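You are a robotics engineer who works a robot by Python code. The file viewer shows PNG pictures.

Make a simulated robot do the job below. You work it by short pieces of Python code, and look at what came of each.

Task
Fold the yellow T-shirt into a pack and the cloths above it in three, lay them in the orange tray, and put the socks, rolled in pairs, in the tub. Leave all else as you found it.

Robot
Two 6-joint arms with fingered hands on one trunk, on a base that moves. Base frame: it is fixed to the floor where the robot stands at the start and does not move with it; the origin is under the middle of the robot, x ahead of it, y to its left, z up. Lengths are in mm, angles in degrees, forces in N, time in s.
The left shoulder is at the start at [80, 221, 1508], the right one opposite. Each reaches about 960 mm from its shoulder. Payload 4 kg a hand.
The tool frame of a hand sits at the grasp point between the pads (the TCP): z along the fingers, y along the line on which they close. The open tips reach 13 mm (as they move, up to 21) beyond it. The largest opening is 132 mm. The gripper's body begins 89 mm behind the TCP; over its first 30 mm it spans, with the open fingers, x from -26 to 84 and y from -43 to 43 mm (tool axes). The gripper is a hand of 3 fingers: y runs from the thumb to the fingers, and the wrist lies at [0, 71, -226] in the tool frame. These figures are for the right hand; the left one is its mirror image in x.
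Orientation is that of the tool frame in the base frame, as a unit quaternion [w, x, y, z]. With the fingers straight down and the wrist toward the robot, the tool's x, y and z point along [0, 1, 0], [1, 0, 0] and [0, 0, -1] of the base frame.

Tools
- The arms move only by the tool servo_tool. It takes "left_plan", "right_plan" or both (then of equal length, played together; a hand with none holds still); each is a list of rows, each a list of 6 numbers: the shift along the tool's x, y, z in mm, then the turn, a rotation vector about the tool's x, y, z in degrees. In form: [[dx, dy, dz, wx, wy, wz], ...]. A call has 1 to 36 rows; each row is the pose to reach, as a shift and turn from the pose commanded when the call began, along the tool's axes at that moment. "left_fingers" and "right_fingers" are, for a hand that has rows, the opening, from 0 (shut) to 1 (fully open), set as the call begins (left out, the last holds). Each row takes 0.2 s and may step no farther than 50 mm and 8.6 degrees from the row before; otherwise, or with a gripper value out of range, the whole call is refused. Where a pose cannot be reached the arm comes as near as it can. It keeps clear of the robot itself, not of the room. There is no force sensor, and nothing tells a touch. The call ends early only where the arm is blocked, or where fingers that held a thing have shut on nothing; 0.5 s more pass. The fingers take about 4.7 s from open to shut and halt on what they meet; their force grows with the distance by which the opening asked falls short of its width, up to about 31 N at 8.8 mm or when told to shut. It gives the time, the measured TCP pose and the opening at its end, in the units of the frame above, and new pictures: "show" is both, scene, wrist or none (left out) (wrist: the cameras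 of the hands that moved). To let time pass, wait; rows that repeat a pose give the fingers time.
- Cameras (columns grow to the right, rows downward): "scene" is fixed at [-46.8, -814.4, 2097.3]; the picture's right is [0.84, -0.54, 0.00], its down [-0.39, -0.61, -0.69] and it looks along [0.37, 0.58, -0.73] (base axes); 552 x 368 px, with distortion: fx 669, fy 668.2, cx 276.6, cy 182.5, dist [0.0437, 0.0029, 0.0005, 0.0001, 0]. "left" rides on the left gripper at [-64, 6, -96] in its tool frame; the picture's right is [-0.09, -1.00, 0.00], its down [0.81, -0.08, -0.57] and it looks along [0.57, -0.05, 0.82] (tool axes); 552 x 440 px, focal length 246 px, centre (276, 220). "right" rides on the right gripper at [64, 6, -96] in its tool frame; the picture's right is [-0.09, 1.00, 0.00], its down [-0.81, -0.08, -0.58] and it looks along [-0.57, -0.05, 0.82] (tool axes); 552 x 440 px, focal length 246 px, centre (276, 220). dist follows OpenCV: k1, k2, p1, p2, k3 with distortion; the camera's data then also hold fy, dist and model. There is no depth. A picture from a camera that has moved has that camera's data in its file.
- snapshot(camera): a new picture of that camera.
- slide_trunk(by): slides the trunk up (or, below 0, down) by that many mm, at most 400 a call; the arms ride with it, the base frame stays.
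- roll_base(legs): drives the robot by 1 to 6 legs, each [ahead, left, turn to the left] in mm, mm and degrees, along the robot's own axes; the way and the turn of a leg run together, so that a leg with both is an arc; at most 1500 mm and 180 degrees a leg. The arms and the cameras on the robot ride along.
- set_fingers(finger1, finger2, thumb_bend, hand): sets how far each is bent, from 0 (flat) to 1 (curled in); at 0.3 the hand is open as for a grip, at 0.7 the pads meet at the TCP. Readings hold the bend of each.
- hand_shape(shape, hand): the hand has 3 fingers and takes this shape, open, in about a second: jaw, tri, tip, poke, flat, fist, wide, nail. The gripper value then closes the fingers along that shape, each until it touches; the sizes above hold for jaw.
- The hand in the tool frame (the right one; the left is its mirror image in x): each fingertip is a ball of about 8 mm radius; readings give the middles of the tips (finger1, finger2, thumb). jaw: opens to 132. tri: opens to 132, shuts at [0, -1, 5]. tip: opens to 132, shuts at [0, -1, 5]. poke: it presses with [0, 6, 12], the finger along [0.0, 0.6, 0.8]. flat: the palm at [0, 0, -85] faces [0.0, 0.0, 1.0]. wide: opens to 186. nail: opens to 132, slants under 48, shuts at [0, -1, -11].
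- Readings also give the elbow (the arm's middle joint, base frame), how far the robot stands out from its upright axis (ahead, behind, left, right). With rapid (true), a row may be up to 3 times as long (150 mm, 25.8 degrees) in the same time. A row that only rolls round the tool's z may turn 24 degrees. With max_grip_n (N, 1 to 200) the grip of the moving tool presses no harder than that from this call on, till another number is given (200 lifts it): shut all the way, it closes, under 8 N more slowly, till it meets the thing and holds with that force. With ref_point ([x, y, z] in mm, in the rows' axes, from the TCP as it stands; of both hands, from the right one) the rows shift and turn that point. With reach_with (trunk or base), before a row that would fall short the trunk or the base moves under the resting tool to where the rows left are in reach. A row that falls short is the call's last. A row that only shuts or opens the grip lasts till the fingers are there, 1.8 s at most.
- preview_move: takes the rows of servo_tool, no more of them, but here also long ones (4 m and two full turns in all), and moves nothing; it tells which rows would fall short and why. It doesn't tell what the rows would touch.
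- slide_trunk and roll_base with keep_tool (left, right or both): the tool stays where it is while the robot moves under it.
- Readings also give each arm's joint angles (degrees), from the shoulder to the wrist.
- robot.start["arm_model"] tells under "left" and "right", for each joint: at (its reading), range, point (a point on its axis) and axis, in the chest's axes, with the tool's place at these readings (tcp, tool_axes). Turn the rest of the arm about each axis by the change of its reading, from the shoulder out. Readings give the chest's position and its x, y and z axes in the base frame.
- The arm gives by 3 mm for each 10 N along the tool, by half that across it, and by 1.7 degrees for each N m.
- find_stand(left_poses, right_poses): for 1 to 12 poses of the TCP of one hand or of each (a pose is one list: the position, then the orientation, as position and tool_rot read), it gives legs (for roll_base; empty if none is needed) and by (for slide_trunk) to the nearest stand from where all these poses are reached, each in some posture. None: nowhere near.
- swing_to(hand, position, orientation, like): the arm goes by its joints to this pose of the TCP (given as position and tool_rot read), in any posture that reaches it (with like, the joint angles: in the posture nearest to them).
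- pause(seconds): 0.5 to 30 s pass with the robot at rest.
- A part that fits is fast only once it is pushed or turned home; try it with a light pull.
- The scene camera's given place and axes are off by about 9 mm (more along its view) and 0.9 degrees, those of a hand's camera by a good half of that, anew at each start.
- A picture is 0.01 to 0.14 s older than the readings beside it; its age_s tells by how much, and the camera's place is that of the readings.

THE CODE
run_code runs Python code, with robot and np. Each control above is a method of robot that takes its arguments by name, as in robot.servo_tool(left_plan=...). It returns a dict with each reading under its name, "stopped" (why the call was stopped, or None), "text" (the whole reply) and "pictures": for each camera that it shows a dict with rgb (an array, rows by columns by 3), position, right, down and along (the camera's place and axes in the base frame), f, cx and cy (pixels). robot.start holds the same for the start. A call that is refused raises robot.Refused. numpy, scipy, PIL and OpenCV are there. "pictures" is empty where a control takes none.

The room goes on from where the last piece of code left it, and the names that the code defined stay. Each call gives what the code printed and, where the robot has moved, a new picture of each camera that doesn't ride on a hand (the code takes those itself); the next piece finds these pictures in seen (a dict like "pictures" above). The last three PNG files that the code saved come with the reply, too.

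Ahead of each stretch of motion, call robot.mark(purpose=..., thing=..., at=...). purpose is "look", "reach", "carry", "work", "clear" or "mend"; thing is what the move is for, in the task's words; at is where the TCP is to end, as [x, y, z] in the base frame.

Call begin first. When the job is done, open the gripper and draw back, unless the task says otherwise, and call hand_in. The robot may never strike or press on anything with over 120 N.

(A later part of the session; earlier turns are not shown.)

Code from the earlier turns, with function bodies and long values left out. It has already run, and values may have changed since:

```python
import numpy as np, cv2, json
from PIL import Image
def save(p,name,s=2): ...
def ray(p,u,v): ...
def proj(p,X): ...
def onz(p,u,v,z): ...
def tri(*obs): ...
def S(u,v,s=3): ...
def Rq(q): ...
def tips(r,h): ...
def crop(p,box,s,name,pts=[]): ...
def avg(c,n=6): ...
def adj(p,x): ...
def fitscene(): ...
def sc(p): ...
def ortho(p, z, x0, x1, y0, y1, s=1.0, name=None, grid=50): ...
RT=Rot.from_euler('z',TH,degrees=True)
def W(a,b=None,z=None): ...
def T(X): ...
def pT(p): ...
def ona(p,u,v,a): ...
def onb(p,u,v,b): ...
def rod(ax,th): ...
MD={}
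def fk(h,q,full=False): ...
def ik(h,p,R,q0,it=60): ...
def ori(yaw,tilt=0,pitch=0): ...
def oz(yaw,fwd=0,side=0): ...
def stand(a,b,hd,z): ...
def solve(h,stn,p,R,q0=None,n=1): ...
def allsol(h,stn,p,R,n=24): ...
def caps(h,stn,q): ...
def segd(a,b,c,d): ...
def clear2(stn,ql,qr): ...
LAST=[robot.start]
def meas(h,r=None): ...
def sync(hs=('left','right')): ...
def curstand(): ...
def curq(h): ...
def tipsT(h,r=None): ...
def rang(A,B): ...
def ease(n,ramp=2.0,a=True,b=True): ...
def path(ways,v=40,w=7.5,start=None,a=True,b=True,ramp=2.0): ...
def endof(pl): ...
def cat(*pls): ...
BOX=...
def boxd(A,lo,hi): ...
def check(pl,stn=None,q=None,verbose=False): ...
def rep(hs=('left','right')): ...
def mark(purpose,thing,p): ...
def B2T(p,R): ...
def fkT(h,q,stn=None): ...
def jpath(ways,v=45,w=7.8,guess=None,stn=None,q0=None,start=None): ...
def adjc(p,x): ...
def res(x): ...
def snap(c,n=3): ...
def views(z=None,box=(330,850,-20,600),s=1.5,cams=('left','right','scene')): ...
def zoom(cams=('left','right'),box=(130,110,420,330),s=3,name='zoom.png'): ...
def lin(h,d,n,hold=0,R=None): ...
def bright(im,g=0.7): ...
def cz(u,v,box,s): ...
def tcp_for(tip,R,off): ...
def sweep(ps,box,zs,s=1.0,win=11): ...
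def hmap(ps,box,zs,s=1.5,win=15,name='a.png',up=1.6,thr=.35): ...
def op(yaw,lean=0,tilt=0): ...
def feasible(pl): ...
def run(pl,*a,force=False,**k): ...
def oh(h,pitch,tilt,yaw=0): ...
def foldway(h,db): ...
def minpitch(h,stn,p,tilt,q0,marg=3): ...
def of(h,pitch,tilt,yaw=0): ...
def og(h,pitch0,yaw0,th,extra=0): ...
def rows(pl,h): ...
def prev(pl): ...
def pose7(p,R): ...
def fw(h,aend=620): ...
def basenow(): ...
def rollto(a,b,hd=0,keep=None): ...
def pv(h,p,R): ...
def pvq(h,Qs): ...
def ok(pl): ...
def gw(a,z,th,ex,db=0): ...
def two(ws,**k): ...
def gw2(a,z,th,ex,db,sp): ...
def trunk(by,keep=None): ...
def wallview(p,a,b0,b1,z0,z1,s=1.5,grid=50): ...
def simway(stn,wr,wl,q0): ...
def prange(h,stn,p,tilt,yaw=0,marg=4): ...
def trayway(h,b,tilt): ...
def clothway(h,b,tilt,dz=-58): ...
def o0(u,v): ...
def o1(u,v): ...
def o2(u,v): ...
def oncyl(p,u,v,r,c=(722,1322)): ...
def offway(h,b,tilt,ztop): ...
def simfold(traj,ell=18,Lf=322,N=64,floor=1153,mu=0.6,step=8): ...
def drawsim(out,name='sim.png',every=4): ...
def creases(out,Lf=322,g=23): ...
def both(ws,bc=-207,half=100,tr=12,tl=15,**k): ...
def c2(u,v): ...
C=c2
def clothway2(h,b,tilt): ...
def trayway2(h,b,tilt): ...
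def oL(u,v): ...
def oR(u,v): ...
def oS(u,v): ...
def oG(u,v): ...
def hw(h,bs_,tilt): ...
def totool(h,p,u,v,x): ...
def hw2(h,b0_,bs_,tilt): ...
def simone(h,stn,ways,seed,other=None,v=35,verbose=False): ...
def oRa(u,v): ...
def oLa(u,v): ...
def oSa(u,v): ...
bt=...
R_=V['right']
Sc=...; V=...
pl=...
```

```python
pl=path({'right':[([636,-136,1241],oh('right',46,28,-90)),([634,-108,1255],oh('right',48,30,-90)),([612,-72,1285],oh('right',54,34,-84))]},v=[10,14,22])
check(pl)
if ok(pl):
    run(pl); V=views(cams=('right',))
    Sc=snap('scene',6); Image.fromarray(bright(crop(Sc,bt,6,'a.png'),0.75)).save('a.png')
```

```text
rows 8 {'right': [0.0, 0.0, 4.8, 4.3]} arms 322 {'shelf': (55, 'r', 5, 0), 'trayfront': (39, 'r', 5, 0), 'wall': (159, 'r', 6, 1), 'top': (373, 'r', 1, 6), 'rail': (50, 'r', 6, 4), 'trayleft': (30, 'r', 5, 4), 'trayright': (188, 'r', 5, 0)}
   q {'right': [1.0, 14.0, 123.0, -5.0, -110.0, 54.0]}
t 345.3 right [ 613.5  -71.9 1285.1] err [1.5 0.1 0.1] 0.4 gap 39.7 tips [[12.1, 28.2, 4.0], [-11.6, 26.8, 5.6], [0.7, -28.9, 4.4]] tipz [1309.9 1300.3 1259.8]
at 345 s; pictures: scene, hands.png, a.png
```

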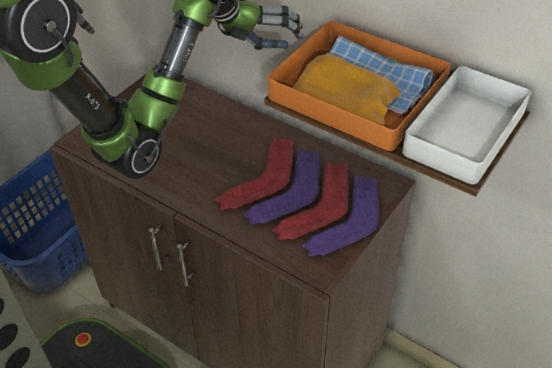

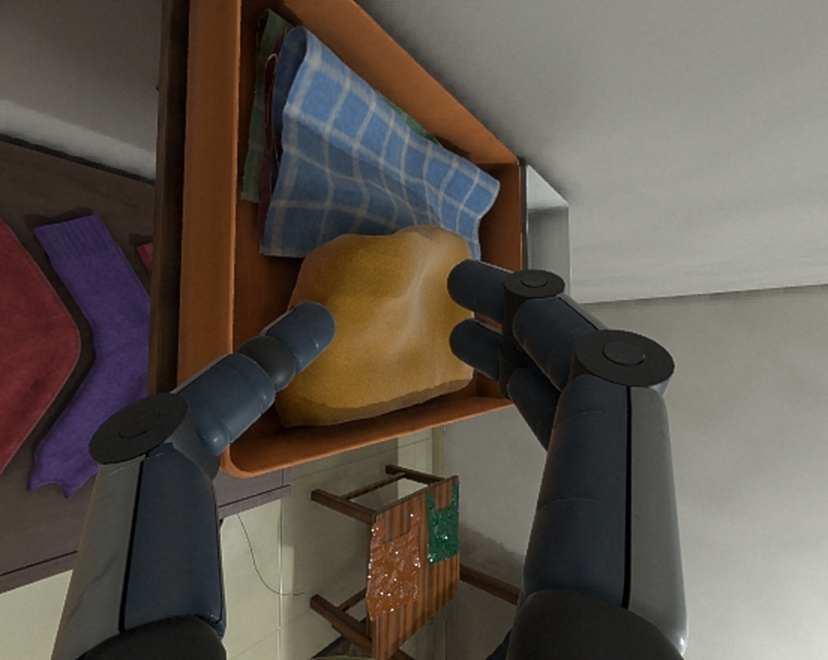

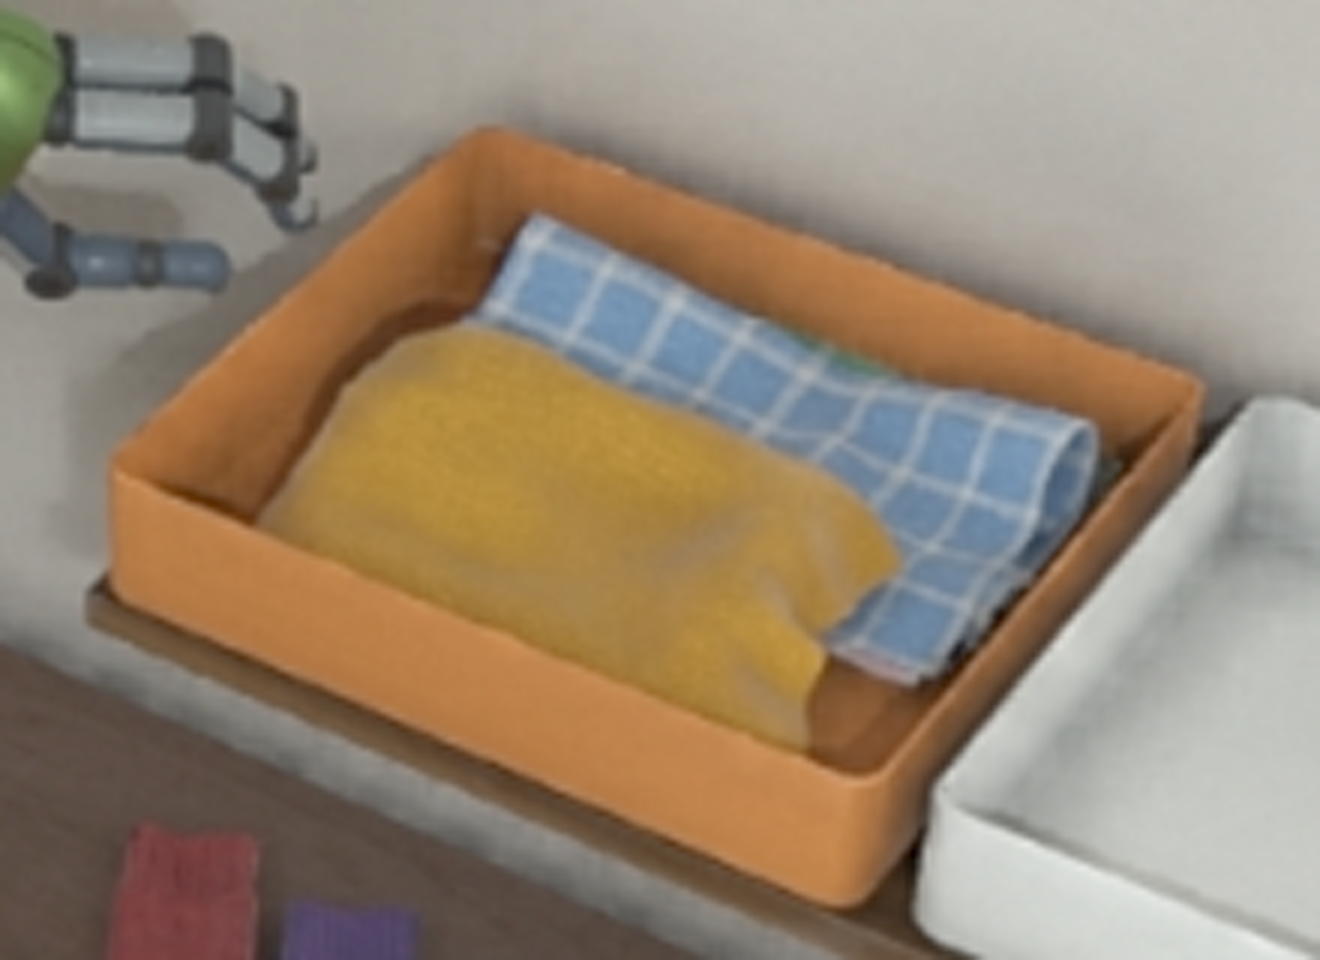

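```python
rep(['left','right']); print(basenow(), LAST[0]['chest position'])
Sc=snap('scene',10)
ortho(Sc,824,400,830,-350,120,2.6,'top.png')
Image.fromarray(bright(crop(Sc,(205,125,395,265),7,'a.png'),0.65)).save('a.png')
Rk=snap('right',8); Image.fromarray(bright(crop(Rk,(0,100,160,360),4,'b.png'),0.55)).save('b.png')
```

```text
t 345.3 left [ 600.4  580.6 1094.2] err [ 0.2 -0.1  0.7] 0.1 gap 59.2 tips [[-11.7, 36.8, 5.1], [12.1, 37.9, 5.3], [-0.4, -39.2, 4.3]] tipz [1100.8 1090.3 1084.3]
t 345.3 right [ 613.5  -71.9 1285.1] err [1.5 0.1 0.1] 0.4 gap 39.7 tips [[12.1, 28.2, 4.0], [-11.6, 26.8, 5.6], [0.7, -28.9, 4.4]] tipz [1309.9 1300.3 1259.8]
(array([  8.2, 255.7]), np.float64(-0.5234113078364331)) [-89.9, 240.0, 1585.0]
at 345 s; pictures: top.png, a.png, b.png
```

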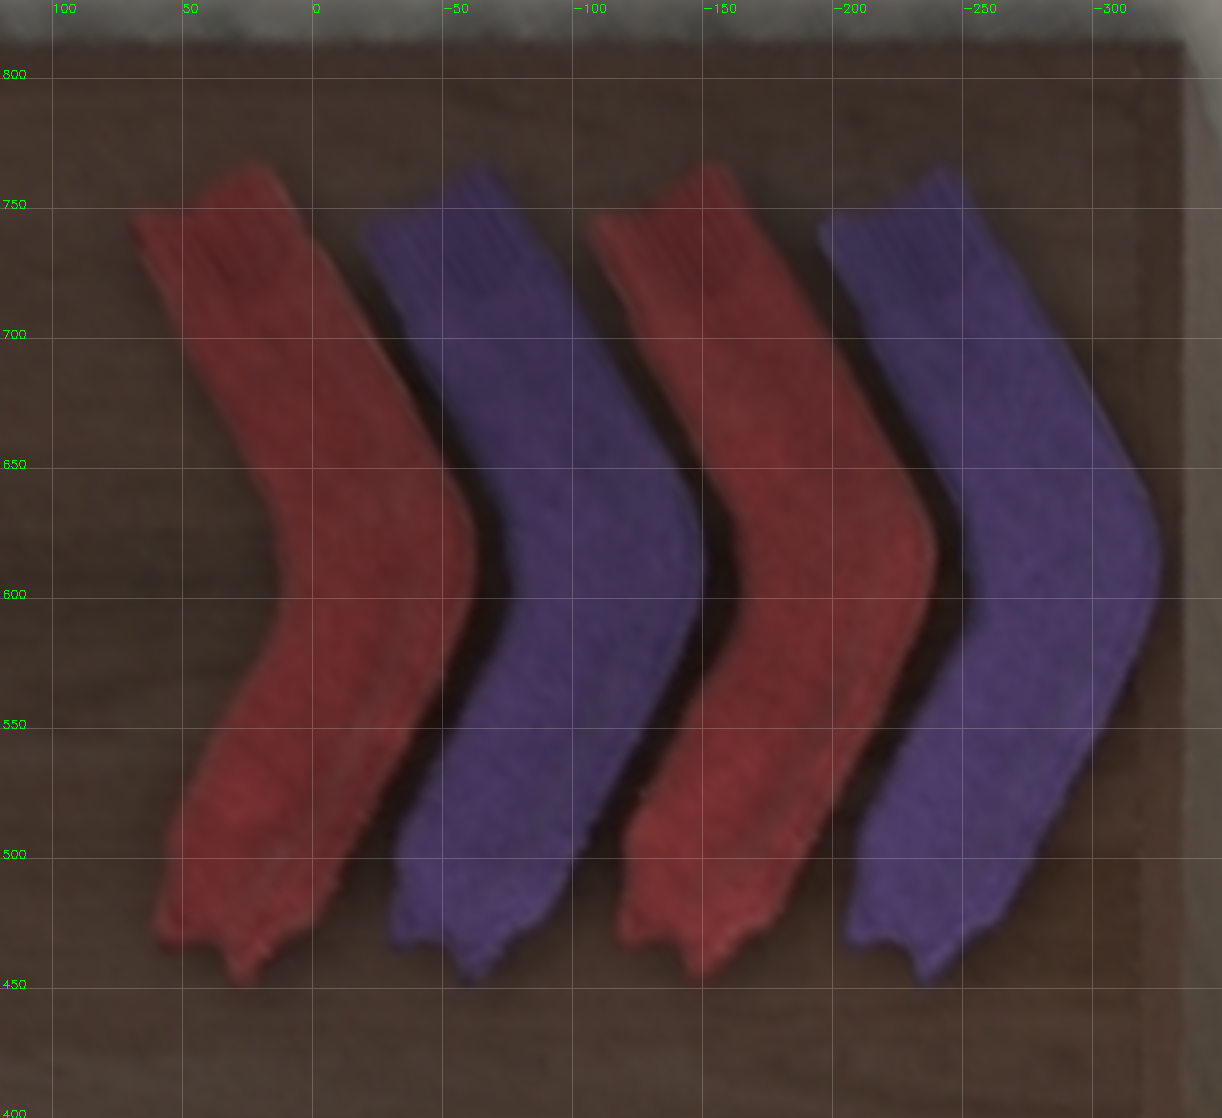

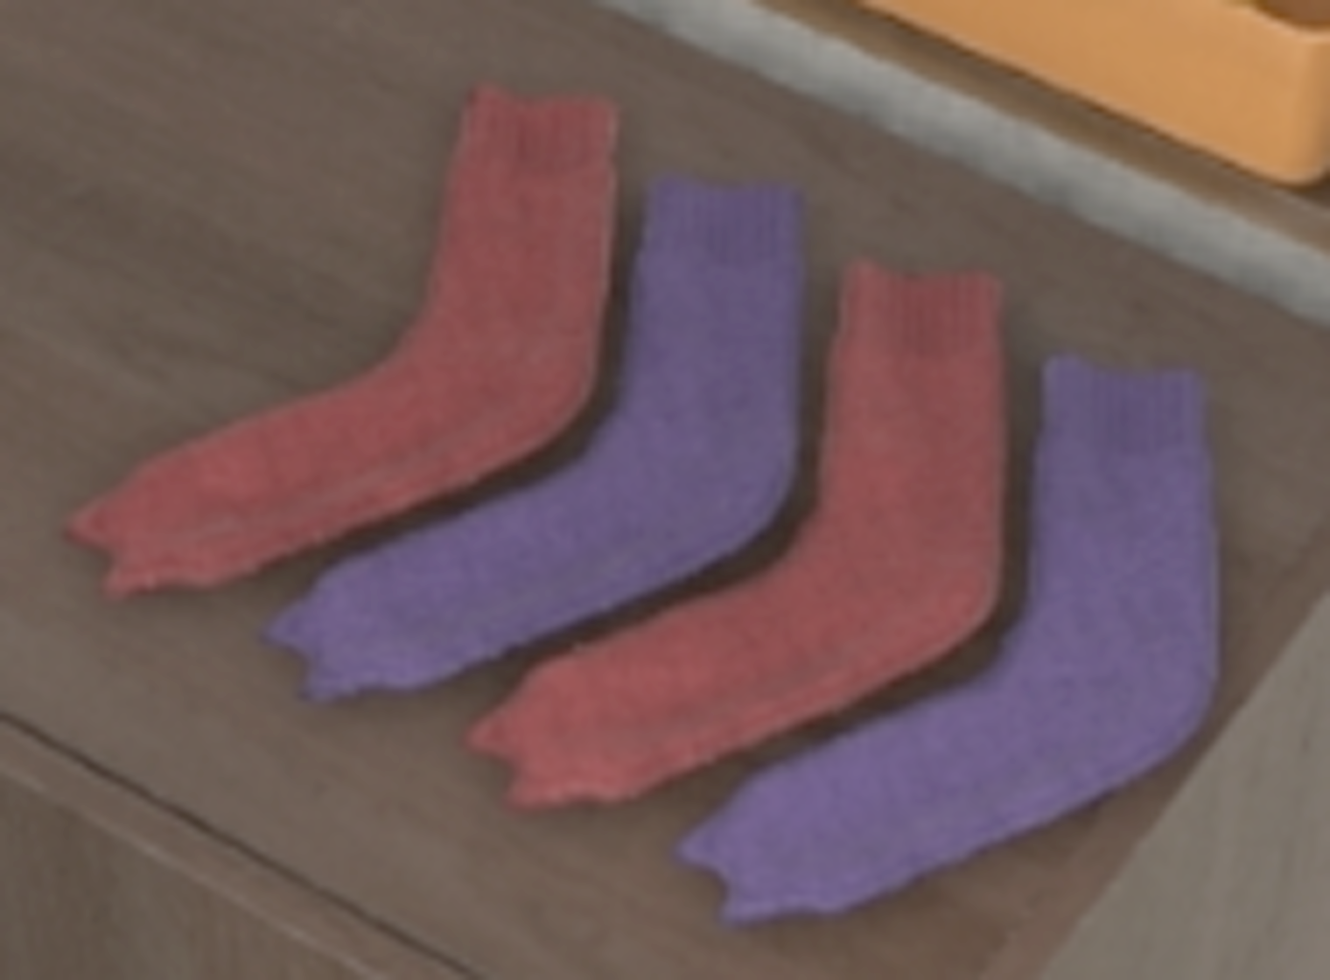

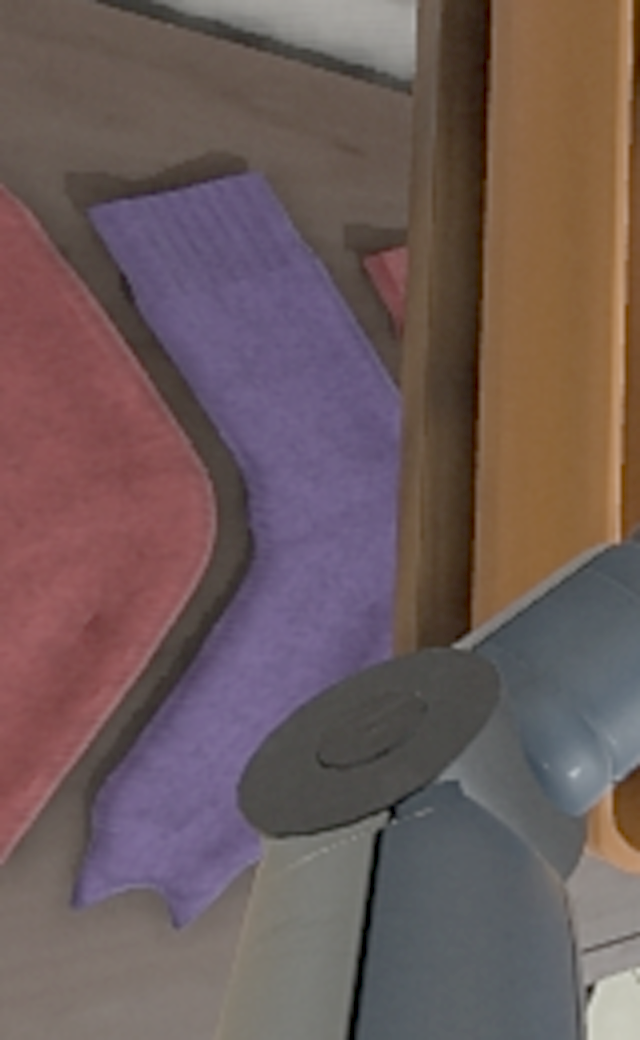

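```python
def sweepok(h,stn,p,T,p0=20,p1=260,seeds=None):
    best=None
    for s in seeds or ([0,10,90,-90,-90,0],[0,10,90,90,-90,0],[0,10,90,-90,90,0],[0,10,90,90,90,0],[0,10,90,-90,90,120],[0,10,90,90,90,-120],[0,10,90,-90,-90,120],[0,10,90,90,-90,-120]):
        q,e,ea=solve(h,stn,p,oh(h,135,T),s); m=MD[h]['rng']
        if e>1 or ea>1: continue
        lim=[]
        for d in (-5,5):
            qq=q; pit=135
            while p0<=pit+d<=p1:
                q2,e,ea=solve(h,stn,p,oh(h,pit+d,T),qq)
                if e>1 or ea>1 or np.minimum(q2-m[:,0],m[:,1]-q2).min()<2: break
                qq=q2; pit+=d
            lim.append((pit,qq.round().tolist()))
        key=(round(q[3]/90),np.sign(q[4]))
        best=best or {}
        best[key]=(lim[0][0],lim[1][0],q.round().tolist())
    return best
for zc,a,z in ((1500,480,1100),(1500,480,1000),(1585,480,1130),(1450,520,1100),(1500,420,1030)):
    for T in (90,70):
        print(zc,a,z,T,sweepok('right',stand(8,0,0,zc),[a,-20,z],T))
```

```text
1500 480 1100 90 {(1, np.float64(-1.0)): (70, 175, [4.0, -5.0, 106.0, 57.0, -72.0, -120.0]), (-1, np.float64(1.0)): (70, 260, [4.0, -5.0, 106.0, -123.0, 72.0, 60.0])}
1500 480 1100 70 {(1, np.float64(-1.0)): (55, 165, [2.0, -14.0, 105.0, 69.0, -53.0, -120.0]), (-1, np.float64(1.0)): (55, 260, [2.0, -14.0, 105.0, -111.0, 53.0, 60.0])}
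1500 480 1000 90 {(1, np.float64(-1.0)): (50, 160, [4.0, -4.0, 88.0, 63.0, -64.0, -136.0]), (-1, np.float64(1.0)): (50, 260, [4.0, -4.0, 88.0, -117.0, 64.0, 44.0])}
1500 480 1000 70 {(1, np.float64(-1.0)): (40, 150, [2.0, -10.0, 84.0, 83.0, -49.0, -141.0]), (-1, np.float64(1.0)): (40, 220, [2.0, -10.0, 84.0, -97.0, 48.0, 39.0])}
1585 480 1130 90 {(1, np.float64(-1.0)): (60, 165, [4.0, -5.0, 97.0, 60.0, -67.0, -128.0]), (-1, np.float64(1.0)): (60, 260, [4.0, -5.0, 97.0, -120.0, 67.0, 52.0])}
1585 480 1130 70 {(1, np.float64(-1.0)): (50, 155, [2.0, -12.0, 94.0, 76.0, -50.0, -131.0]), (-1, np.float64(1.0)): (50, 245, [2.0, -12.0, 94.0, -104.0, 50.0, 49.0])}
1450 520 1100 90 {(1, np.float64(-1.0)): (80, 180, [4.0, 2.0, 107.0, 55.0, -76.0, -113.0]), (-1, np.float64(1.0)): (80, 260, [4.0, 2.0, 107.0, -125.0, 76.0, 67.0])}
1450 520 1100 70 {(1, np.float64(-1.0)): (65, 170, [2.0, -8.0, 108.0, 63.0, -56.0, -110.0]), (-1, np.float64(1.0)): (65, 260, [2.0, -8.0, 108.0, -117.0, 56.0, 70.0])}
1500 420 1030 90 {(1, np.float64(-1.0)): (60, 160, [5.0, -14.0, 102.0, 61.0, -66.0, -132.0]), (-1, np.float64(1.0)): (60, 260, [5.0, -14.0, 102.0, -119.0, 66.0, 48.0])}
1500 420 1030 70 {(1, np.float64(-1.0)): (45, 150, [3.0, -20.0, 98.0, 80.0, -50.0, -137.0]), (-1, np.float64(1.0)): (45, 250, [3.0, -20.0, 98.0, -100.0, 50.0, 43.0])}
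at 345 s; pictures: none, as the robot has not moved
```

```python
stn=stand(8,150,0,1500)
def osk(T,yaw=-111): return oh('right',0,T,yaw)
def sockway(b,bl=200,zl=838):
    return [([512,b,890],osk(10)),([512,b,833],osk(8)),([492,b+10,930],osk(20)),([470,b+40,1085],osk(36)),([520,(b+bl)/2+60,1120],osk(38)),([598,bl,1100],osk(36)),([385,bl,zl+10],osk(10))]
for seed in ([0,10,90,-40,-85,80],[0,10,90,140,85,-100]):
    for b in (14,-250):
        print(b); simone('right',stn,sockway(b),seed)
def strokeway(h,p,T=75,p0=60): return [(p,oh(h,x,T)) for x in np.arange(p0,p0+181,30)]
print('clamp + first stroke')
simone('right',stn,[([330,140,836],oh('right',90,88,-21)),([352,200,832],oh('right',90,88,-21)),([400,190,930],oh('right',110,82,-15)),([460,170,1080],oh('right',170,75,-5)),([470,160,1110],oh('right',240,75,0))],[0,-20,80,-120,70,0])
for h,sd in (('right',[2,-14,105,-150,90,100]),('left',[2,-14,105,150,90,-100])):
    simone(h,stn,strokeway(h,[470,160 if h=='right' else 190,1080]),sd)
```

```text
14
start [ -5.  -2.  97.  33. -70. 108.] 0
rows 33 {'right': [0.0, 0.0, 12.4, 8.4]} arms 164 {'shelf': (49, 'r', 3, 0), 'trayfront': (63, 'r', 3, 0), 'wall': (203, 'r', 5, 20), 'top': (82, 'r', 4, 2), 'rail': (125, 'r', 6, 19), 'trayleft': (68, 'r', 3, 0), 'trayright': (273, 'r', 3, 0)}
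   q {'right': [-43.0, -8.0, 96.0, 13.0, -48.0, 145.0]}
-250
start [ 32.   8.  85.  41. -92.  77.] 0
rows 37 {'right': [0.0, 0.0, 9.0, 11.2]} arms 163 {'shelf': (21, 'r', 5, 16), 'trayfront': (29, 'r', 5, 16), 'wall': (203, 'r', 5, 25), 'top': (85, 'r', 4, 2), 'rail': (125, 'r', 6, 24), 'trayleft': (34, 'r', 5, 16), 'trayright': (74, 'r', 3, 0)}
   q {'right': [-43.0, -8.0, 96.0, 13.0, -48.0, 145.0]}
14
start [ -9.  -5. 110. 164.  77. -62.] 190
rows 33 {'right': [195.7, 47.9, 0.0, 6.5]} arms 155 {'shelf': (15, 'r', 6, 5), 'trayfront': (30, 'r', 6, 5), 'wall': (187, 'r', 5, 21), 'top': (126, 'r', 4, 32), 'rail': (110, 'r', 6, 19), 'trayleft': (35, 'r', 6, 5), 'trayright': (244, 'r', 5, 0)}
   q {'right': [-44.0, -9.0, 100.0, 164.0, 52.0, -32.0]}
-250
start [ 27.   3. 107. 164. 102. -88.] 233
rows 37 {'right': [243.4, 59.9, 0.0, 10.6]} arms 155 {'shelf': (9, 'r', 5, 19), 'trayfront': (10, 'r', 5, 19), 'wall': (188, 'r', 5, 25), 'top': (126, 'r', 4, 36), 'rail': (110, 'r', 6, 24), 'trayleft': (15, 'r', 5, 19), 'trayright': (83, 'r', 6, 0)}
   q {'right': [-44.0, -9.0, 100.0, 164.0, 52.0, -32.0]}
clamp + first stroke
start [  -1.  -21.   75. -116.   51.   73.] 0
rows 24 {'right': [0.0, 0.0, 26.6, 12.9]} arms 236 {'shelf': (50, 'r', 4, 23), 'trayfront': (73, 'r', 4, 23), 'wall': (262, 'r', 6, 23), 'top': (4, 'r', 4, 2), 'rail': (255, 'r', 4, 23), 'trayleft': (76, 'r', 4, 23), 'trayright': (263, 'r', 3, 23)}
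   q {'right': [-2.0, 6.0, 72.0, -47.0, 88.0, -68.0]}
start [  -2.   -1.  105. -129.  106.  134.] 0
rows 26 {'right': [0.0, 0.0, 10.8, 12.8]} arms 255 {'shelf': (42, 'r', 3, 0), 'trayfront': (46, 'r', 3, 0), 'wall': (262, 'r', 6, 25), 'top': (103, 'r', 3, 23), 'rail': (243, 'r', 3, 0), 'trayleft': (53, 'r', 3, 0), 'trayright': (252, 'r', 3, 0)}
   q {'right': [-2.0, 8.0, 64.0, -47.0, 92.0, -73.0]}
start [  21.  -50.  147.  164.   94. -172.] 399
rows 26 {'left': [460.2, 165.5, 0.0, 294.0]} arms 215 {'shelf': (500, 'l', 3, 3), 'trayfront': (495, 'l', 3, 1), 'wall': (348, 'l', 5, 1), 'top': (286, 'l', 4, 6), 'rail': (287, 'l', 5, 1), 'trayleft': (497, 'l', 3, 1), 'trayright': (738, 'l', 1, 21)}
   q {'left': [55.0, -40.0, 147.0, 164.0, 115.0, 5.0]}
at 345 s; pictures: none, as the robot has not moved
```

```python
simone('left',stn,strokeway('left',[470,190,1080]),[2,-1,105,-129,106,134])
pl=path({'right':[([540,20,1270],oh('right',42,40,-92)),([480,125,1130],oh('right',10,34,-105))]},v=40)
check(pl)
if ok(pl):
    mark('reach','red sock',[512,14,890]); run(pl,fr=0.35)
    rollto(8,150,0); trunk(1500-LAST[0]['chest position'][2])
    pl=path({'right':[([505,14,940],osk(18)),([512,14,875],osk(10))]},v=35); check(pl)
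    if ok(pl): run(pl); V=views(z=824,box=(380,820,-350,300),s=1.8,cams=('right','scene'))
```

```text
start [   6.   -1.  105. -129.  112.  129.] 0
rows 26 {'left': [0.0, 0.0, 4.9, 11.1]} arms 300 {'shelf': (232, 'l', 5, 23), 'trayfront': (246, 'l', 5, 24), 'wall': (262, 'l', 6, 25), 'top': (102, 'l', 3, 23), 'rail': (237, 'l', 3, 0), 'trayleft': (248, 'l', 5, 25), 'trayright': (541, 'l', 5, 25)}
   q {'left': [5.0, 8.0, 63.0, -49.0, 98.0, -68.0]}
Traceback (most recent call last):
  File "code178", line 4, in <module>
    check(pl)
    ~~~~~^^^^
  File "code8", line 47, in check
    stn=stn or curstand(); q=dict(q or {h:curq(h) for h in('left','right')})
               ~~~~~~~~^^
  File "code8", line 12, in curstand
    r=LAST[0]; return T(r['chest position']),RTm.T@Rot.from_matrix(np.array(r['chest axes']).T).as_matrix()
                      ~^^^^^^^^^^^^^^^^^^^^^
TypeError: 'int' object is not callable
at 345 s; pictures: none, as the robot has not moved
```

```python
def T(X): return RT.inv().apply(np.array(X,float))
print(curstand()[0], meas('right')[0])
pl=path({'right':[([540,20,1270],oh('right',42,40,-92)),([480,125,1130],oh('right',10,34,-105))]},v=40)
check(pl)
if ok(pl):
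    mark('reach','red sock',[512,14,875]); run(pl,fr=0.35)
    rollto(8,150,0); trunk(1500-LAST[0]['chest position'][2])
    pl=path({'right':[([503,14,940],osk(18)),([512,14,875],osk(10))]},v=35); check(pl)
    if ok(pl): run(pl); V=views(z=824,box=(380,820,-350,300),s=1.8,cams=('right','scene'))
```

```text
[  13.4  255.9 1585. ] [ 613.5  -71.9 1285.1]
rows 10 {'right': [0.0, 0.0, 3.7, 7.9]} arms 292 {'shelf': (106, 'r', 5, 1), 'trayfront': (51, 'r', 5, 1), 'wall': (201, 'r', 5, 0), 'top': (359, 'r', 4, 9), 'rail': (92, 'r', 5, 0), 'trayleft': (48, 'r', 5, 0), 'trayright': (284, 'r', 5, 0)}
   q {'right': [-19.0, -13.0, 129.0, 12.0, -75.0, 110.0]}
t 348.3 right [ 480.2  125.1 1131. ] err [0.2 0.1 1. ] 0.3 gap 46.4 tips [[12.0, 31.1, 4.2], [-13.1, 30.9, 5.3], [0.0, -31.3, 3.7]] tipz [1139.6 1124.9 1122.5]
base (array([ 10.5, 155. ]), np.float64(-0.22341130783643237)) None
chest 1500.2 None
rows 7 {'right': [0.0, 0.0, 19.7, 6.9]} arms 302 {'shelf': (46, 'r', 6, 2), 'trayfront': (65, 'r', 3, 6), 'wall': (252, 'r', 6, 6), 'top': (123, 'r', 4, 6), 'rail': (244, 'r', 6, 0), 'trayleft': (70, 'r', 6, 2), 'trayright': (275, 'r', 3, 6)}
   q {'right': [-5.0, -3.0, 95.0, 34.0, -68.0, 106.0]}
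t 354.0 right [511.3  14.  874.5] err [-0.7  0.  -0.5] 0.0 gap 46.4 tips [[12.0, 31.1, 4.2], [-13.1, 30.9, 5.3], [0.0, -31.3, 3.7]] tipz [872.4 867.  870.9]
at 354 s; pictures: scene, hands.png, top.png
```

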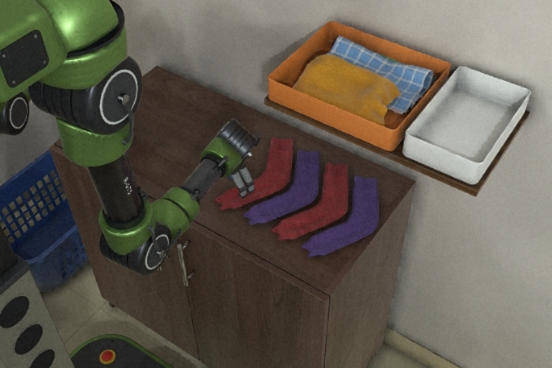

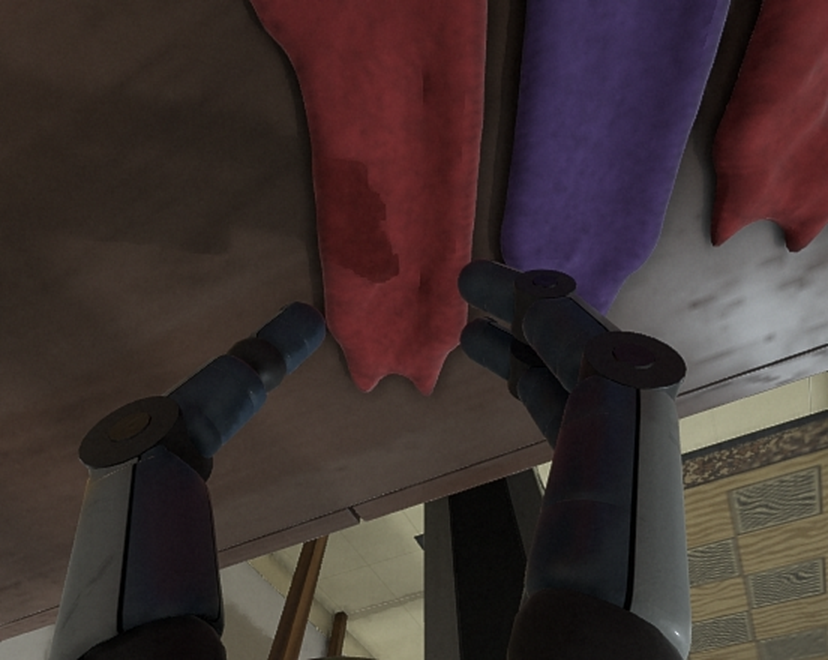

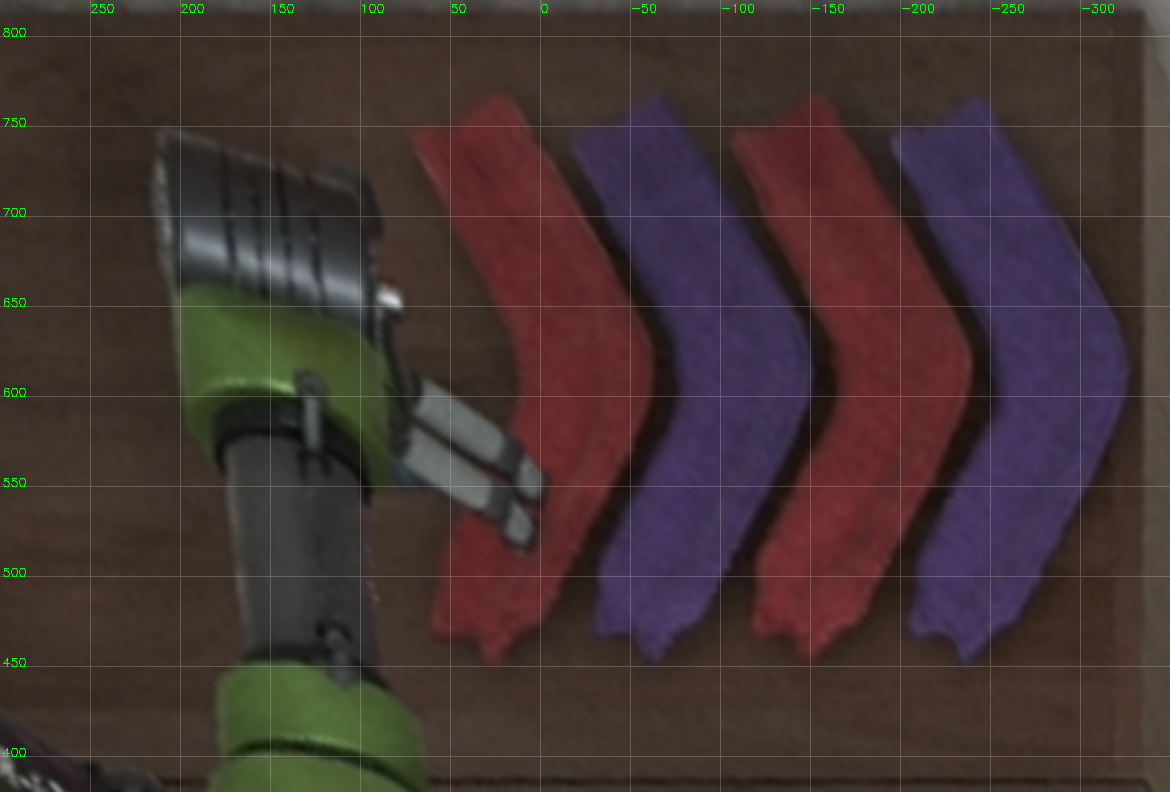

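```python
R_=snap('right',8); bsx=(205,125,395,265); Sc0=snap('scene',8)
print('spikes',tri((R_,*C(366,393)),(Sc0,*cz(65,533,bsx,7))),tri((R_,*C(428,397)),(Sc0,*cz(112,598,bsx,7))))
print('red2 spikes',tri((R_,*C(715,247)),(Sc0,*cz(462,740,bsx,7))),tri((R_,*C(795,253)),(Sc0,*cz(510,808,bsx,7))))
for z in (824,830):
    print(z,[ (onz(R_,*C(*l),z).round()[:2].tolist(),onz(R_,*C(*r),z).round()[:2].tolist()) for l,r in (((325,300),(468,300)),((317,230),(473,230)),((312,150),(480,150)))])
Image.fromarray(bright(crop(R_,(150,0,552,290),3.6,'a.png'),0.55)).save('a.png')
```

```text
spikes (array([465.6,  57.9, 824.5]), [0.2, 0.2]) (array([450.5,  27.2, 824.5]), [2.6, 2.6])
red2 spikes (array([ 467.1, -116.1,  823. ]), [1.1, 1.1]) (array([ 450.4, -146.7,  823.6]), [2.0, 2.0])
824 [([519.0, 50.0], [490.0, -10.0]), ([548.0, 36.0], [519.0, -24.0]), ([575.0, 21.0], [546.0, -38.0])]
830 [([520.0, 48.0], [493.0, -10.0]), ([548.0, 34.0], [520.0, -24.0]), ([574.0, 20.0], [546.0, -37.0])]
at 354 s; pictures: a.png
```

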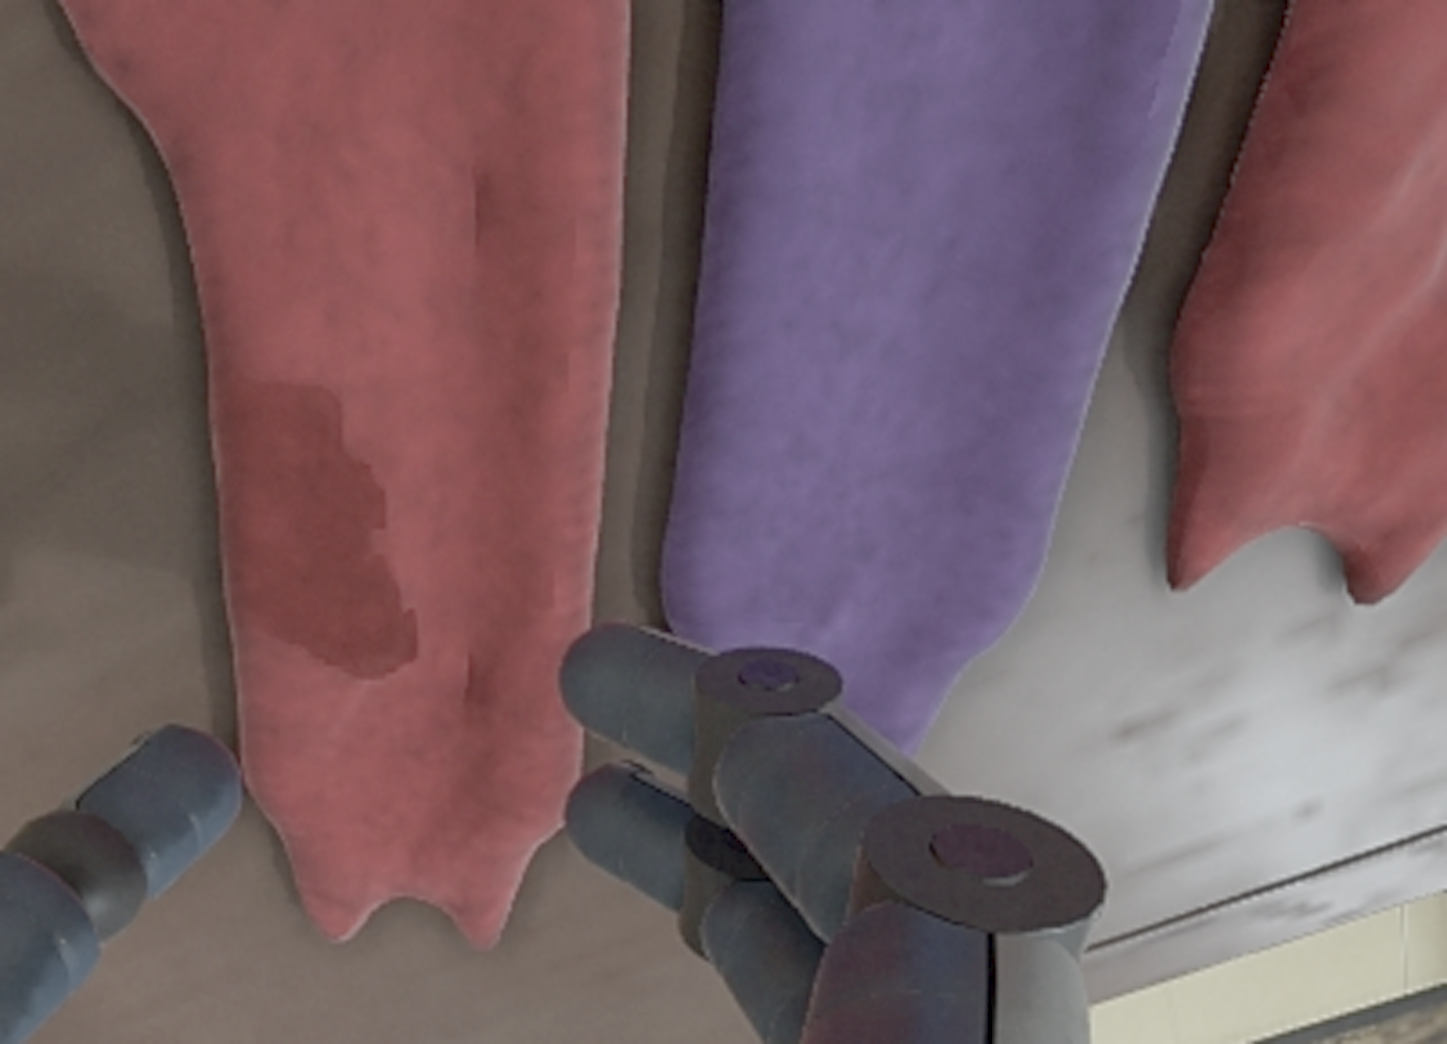

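```python
def osk(T_,yaw=-117): return oh('right',0,T_,yaw)
pl=path({'right':[([516,14.5,834],osk(8))]},v=14)
run(pl,fr=0.41)
run({'right':lin('right',[0,0,0],1,1)},fr=0,max_grip_n=12)
V=views(cams=('right',))
```

```text
t 355.4 right [515.6  14.5 835.7] err [-0.4  0.   1.7] 0.3 gap 54.1 tips [[11.7, 34.7, 5.2], [-12.0, 35.9, 5.0], [-0.3, -36.0, 3.9]] tipz [832.3 829.1 831.7]
t 358.9 right [516.1  14.7 835. ] err [0.1 0.2 1. ] 0.2 gap 0.0 tips [[11.9, 4.9, 6.1], [-11.8, 22.2, 3.6], [-0.4, 0.7, 3.0]] tipz [830.6 829.7 832. ]
at 359 s; pictures: scene, hands.png
```

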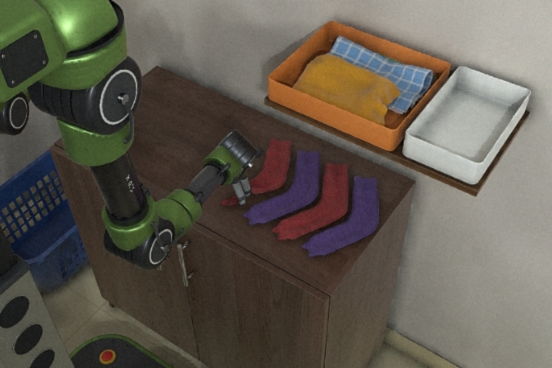

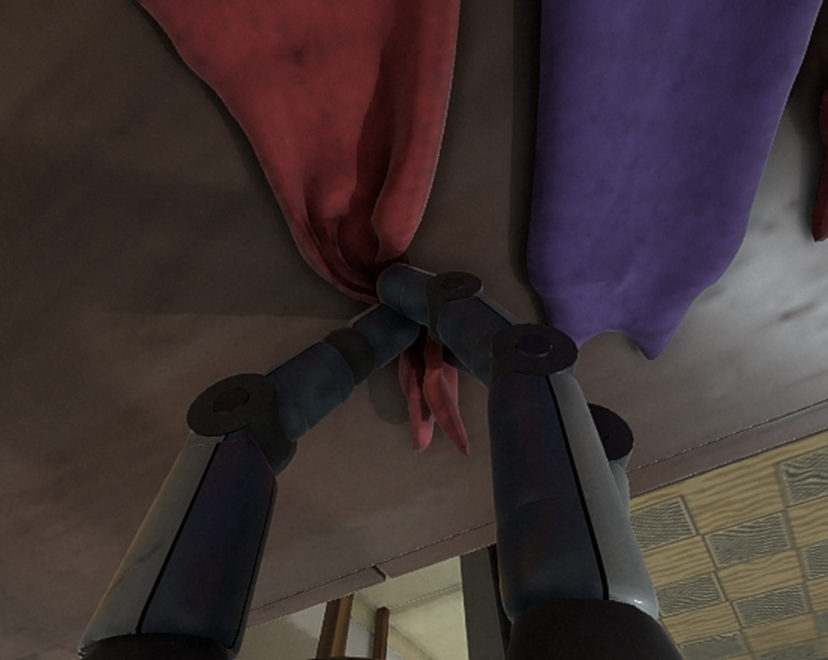

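```python
pl=path({'right':[([512,18,870],osk(12)),([500,45,960],osk(22)),([520,110,1080],osk(34)),([590,170,1105],osk(36))]},v=[14,32,36,30])
check(pl)
if ok(pl):
    mark('carry','red sock',[590,170,1105]); run(pl); r=robot.pause(seconds=0.6); LAST[0]=r
    V=views(cams=('right','left')); Sc=snap('scene',3); bq=(150,20,330,230); Image.fromarray(bright(crop(Sc,bq,5,'a.png'),0.7)).save('a.png')
```

```text
rows 14 {'right': [0.0, 0.0, 23.7, 6.8]} arms 202 {'shelf': (62, 'r', 3, 0), 'trayfront': (80, 'r', 3, 0), 'wall': (210, 'r', 5, 13), 'top': (86, 'r', 4, 0), 'rail': (129, 'r', 6, 13), 'trayleft': (85, 'r', 3, 0), 'trayright': (287, 'r', 3, 0)}
   q {'right': [-34.0, 12.0, 110.0, -5.0, -70.0, 137.0]}
STOPPED time: 362.4
left_position: [355.7, 679.5, 1009.3]
left_tool_rot: [0.225, -0.034, 0.97, 0.091]
left_finger_gap: 59.2
left_shape: jaw
left_bend: [0.52, 0.52, 0.52]
left_fingertips: [[-11.7, 36.8, 5.1], [12.1, 37.9, 5.3], [-0.4, -39.2, 4.3]]
left_joint angles: [22.6, 12.7, 0.0, 96.8, 41.2, -109.2, 52.5]
left_elbow: [17.0, 462.0, 1143.0]
right_position: [472.4, 391.1, 1104.3]
right_tool_rot: [0.01, 0.951, -0.03, 0.308]
right_finger_gap: 0.0
right_shape: jaw
right_bend: [0.71, 0.71, 0.7]
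right_fingertips: [[11.9, 4.9, 6.1], [-12.1, 5.8, 6.3], [0.5, -6.2, 4.5]]
right_joint angles: [-34.4, 11.1, 0.0, 110.8, -5.4, -70.4, 137.5]
right_elbow: [169.0, 64.0, 1140.0]
right joints allow a turn about the tool's z of: [20.0, -70.0]
trunk travel left (down, up): [-753.0, 87.0]
robot x, y, heading: [-52.1, 146.1, 23.3]
stands out: [620.0, 290.0, 460.0, 320.0]
chest position: [-48.3, 143.8, 1500.1]
chest axes: [[0.9169, 0.3991, -0.0021], [-0.3991, 0.9169, -0.0009], [0.0016, 0.0016, 1.0]]
stopped in row 14 (right hand): the held thing left the tool; the commanded pose is now the measured one
t 362.4 right [ 589.2  170.1 1104.3] err [0. 0. 0.] 0.0 gap 0.0 tips [[11.9, 4.9, 6.1], [-12.1, 5.8, 6.3], [0.5, -6.2, 4.5]] tipz [1106.3 1092.1 1100.9]
at 363 s; pictures: scene, hands.png, a.png
```

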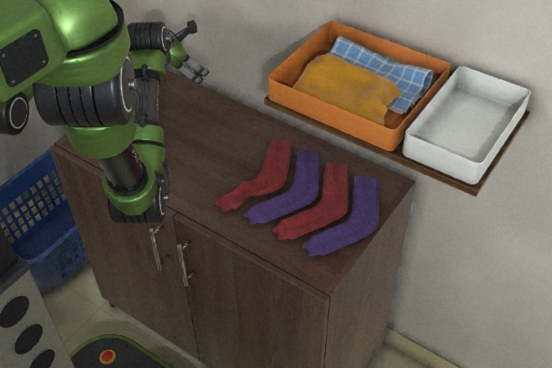

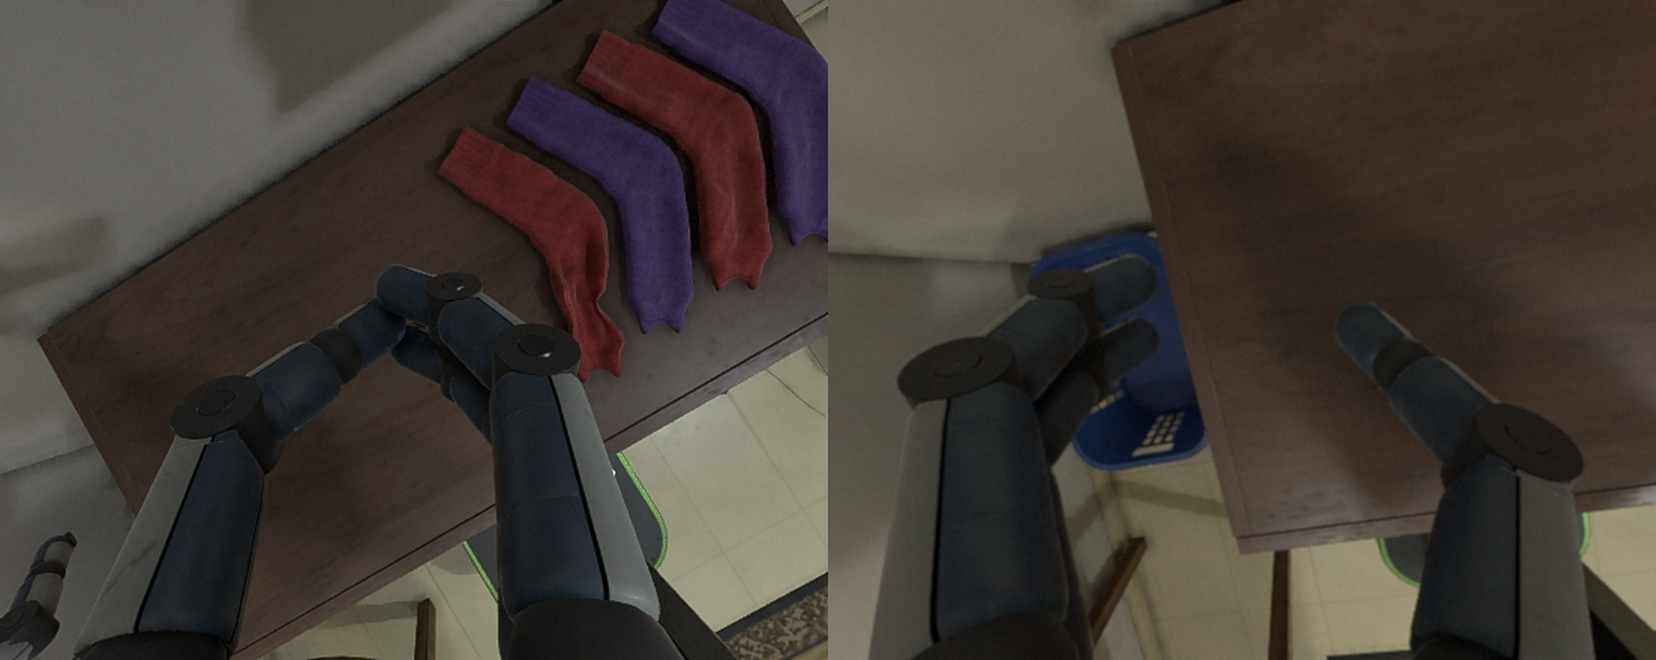

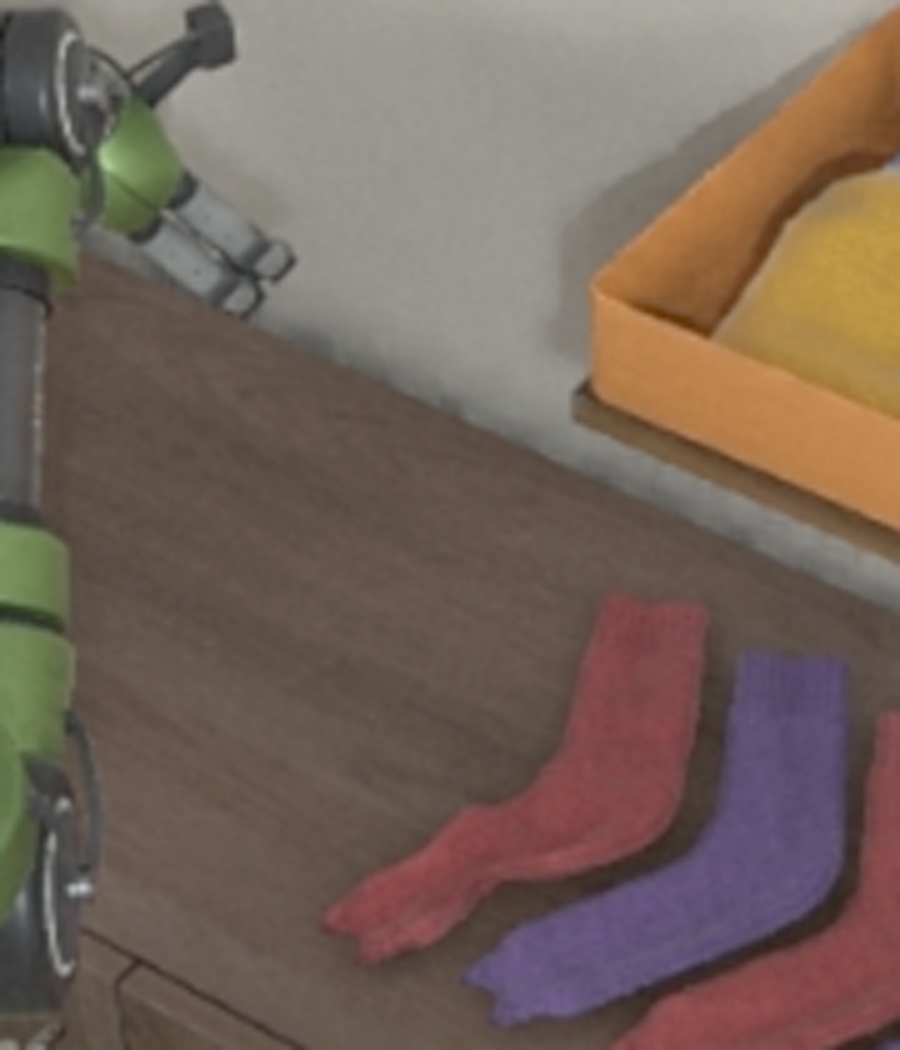

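```python
robot.mark(purpose='look',thing='socks',at=[round(float(x),1) for x in W(meas('left')[0])])
r=robot.set_fingers(finger1=0,finger2=0,thumb_bend=1,hand='left'); LAST[0]=r
print(r['left_bend'],r['left_fingertips'],r['left_shape'],r['time'])
V=views(cams=('left','right'))
```

```text
[0.01, 0.0, 1.0] [[-11.7, 103.4, -12.9], [12.0, 104.4, -13.2], [0.3, 27.2, -25.2]] fingers 365.0
at 365 s; pictures: scene, hands.png
```

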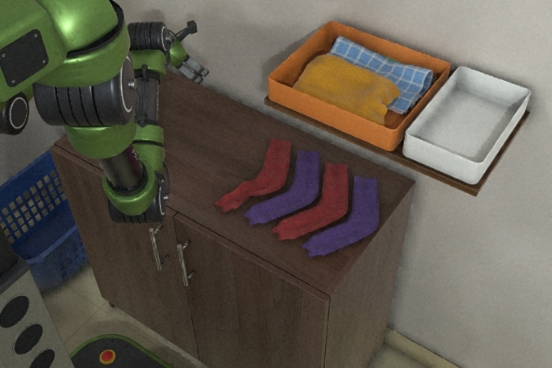

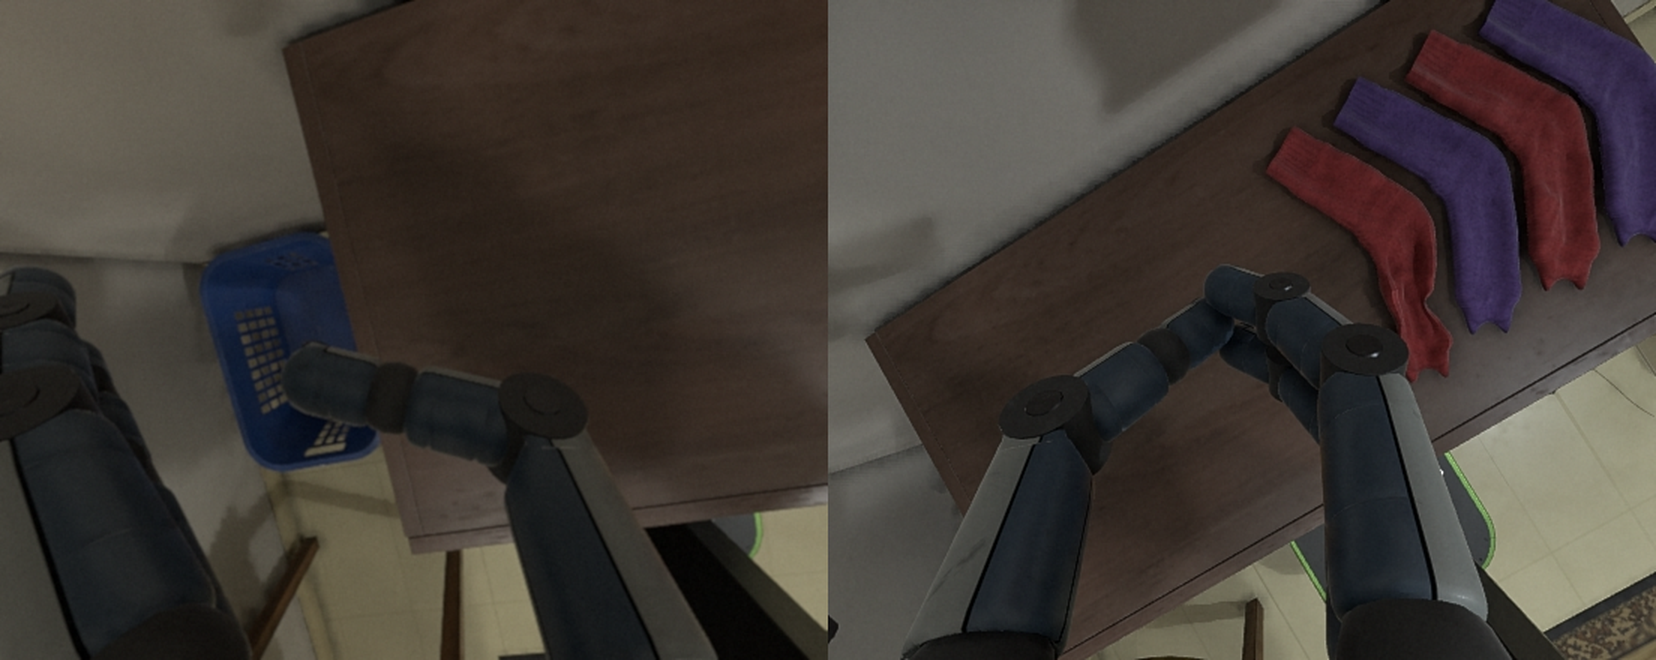

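```python
import inspect
print(BOX)
p=snap('scene'); Image.fromarray(cv2.resize(p['rgb'],None,fx=2.5,fy=2.5,interpolation=cv2.INTER_CUBIC)).save('scene_big.png')
zoom(box=(0,0,552,440),s=1.5)
print(MD['right']['rng'],MD['left']['rng'])
```

```text
(p, z, x0, x1, y0, y1, s=1.0, name=None, grid=50)
{'shelf': ([545, -548, 1125], [835, -45, 1152]), 'trayfront': ([549, -537, 1150], [556, -53, 1212]), 'wall': ([826, -2000, 0], [1000, 2000, 3000]), 'top': ([360, -335, 0], [826, 562, 820]), 'rail': ([705, 5, 1310], [826, 770, 1336]), 'trayleft': ([555, -60, 1150], [822, -53, 1211]), 'trayright': ([555, -382, 1150], [822, -357, 1212])}
[[-107.  107.]
 [ -66.  124.]
 [   2.  147.]
 [-164.  164.]
 [-115.  115.]
 [-172.  172.]] [[-107.  107.]
 [ -66.  124.]
 [   2.  147.]
 [-164.  164.]
 [-115.  115.]
 [-172.  172.]]
at 365 s; pictures: scene_big.png, zoom.png
```

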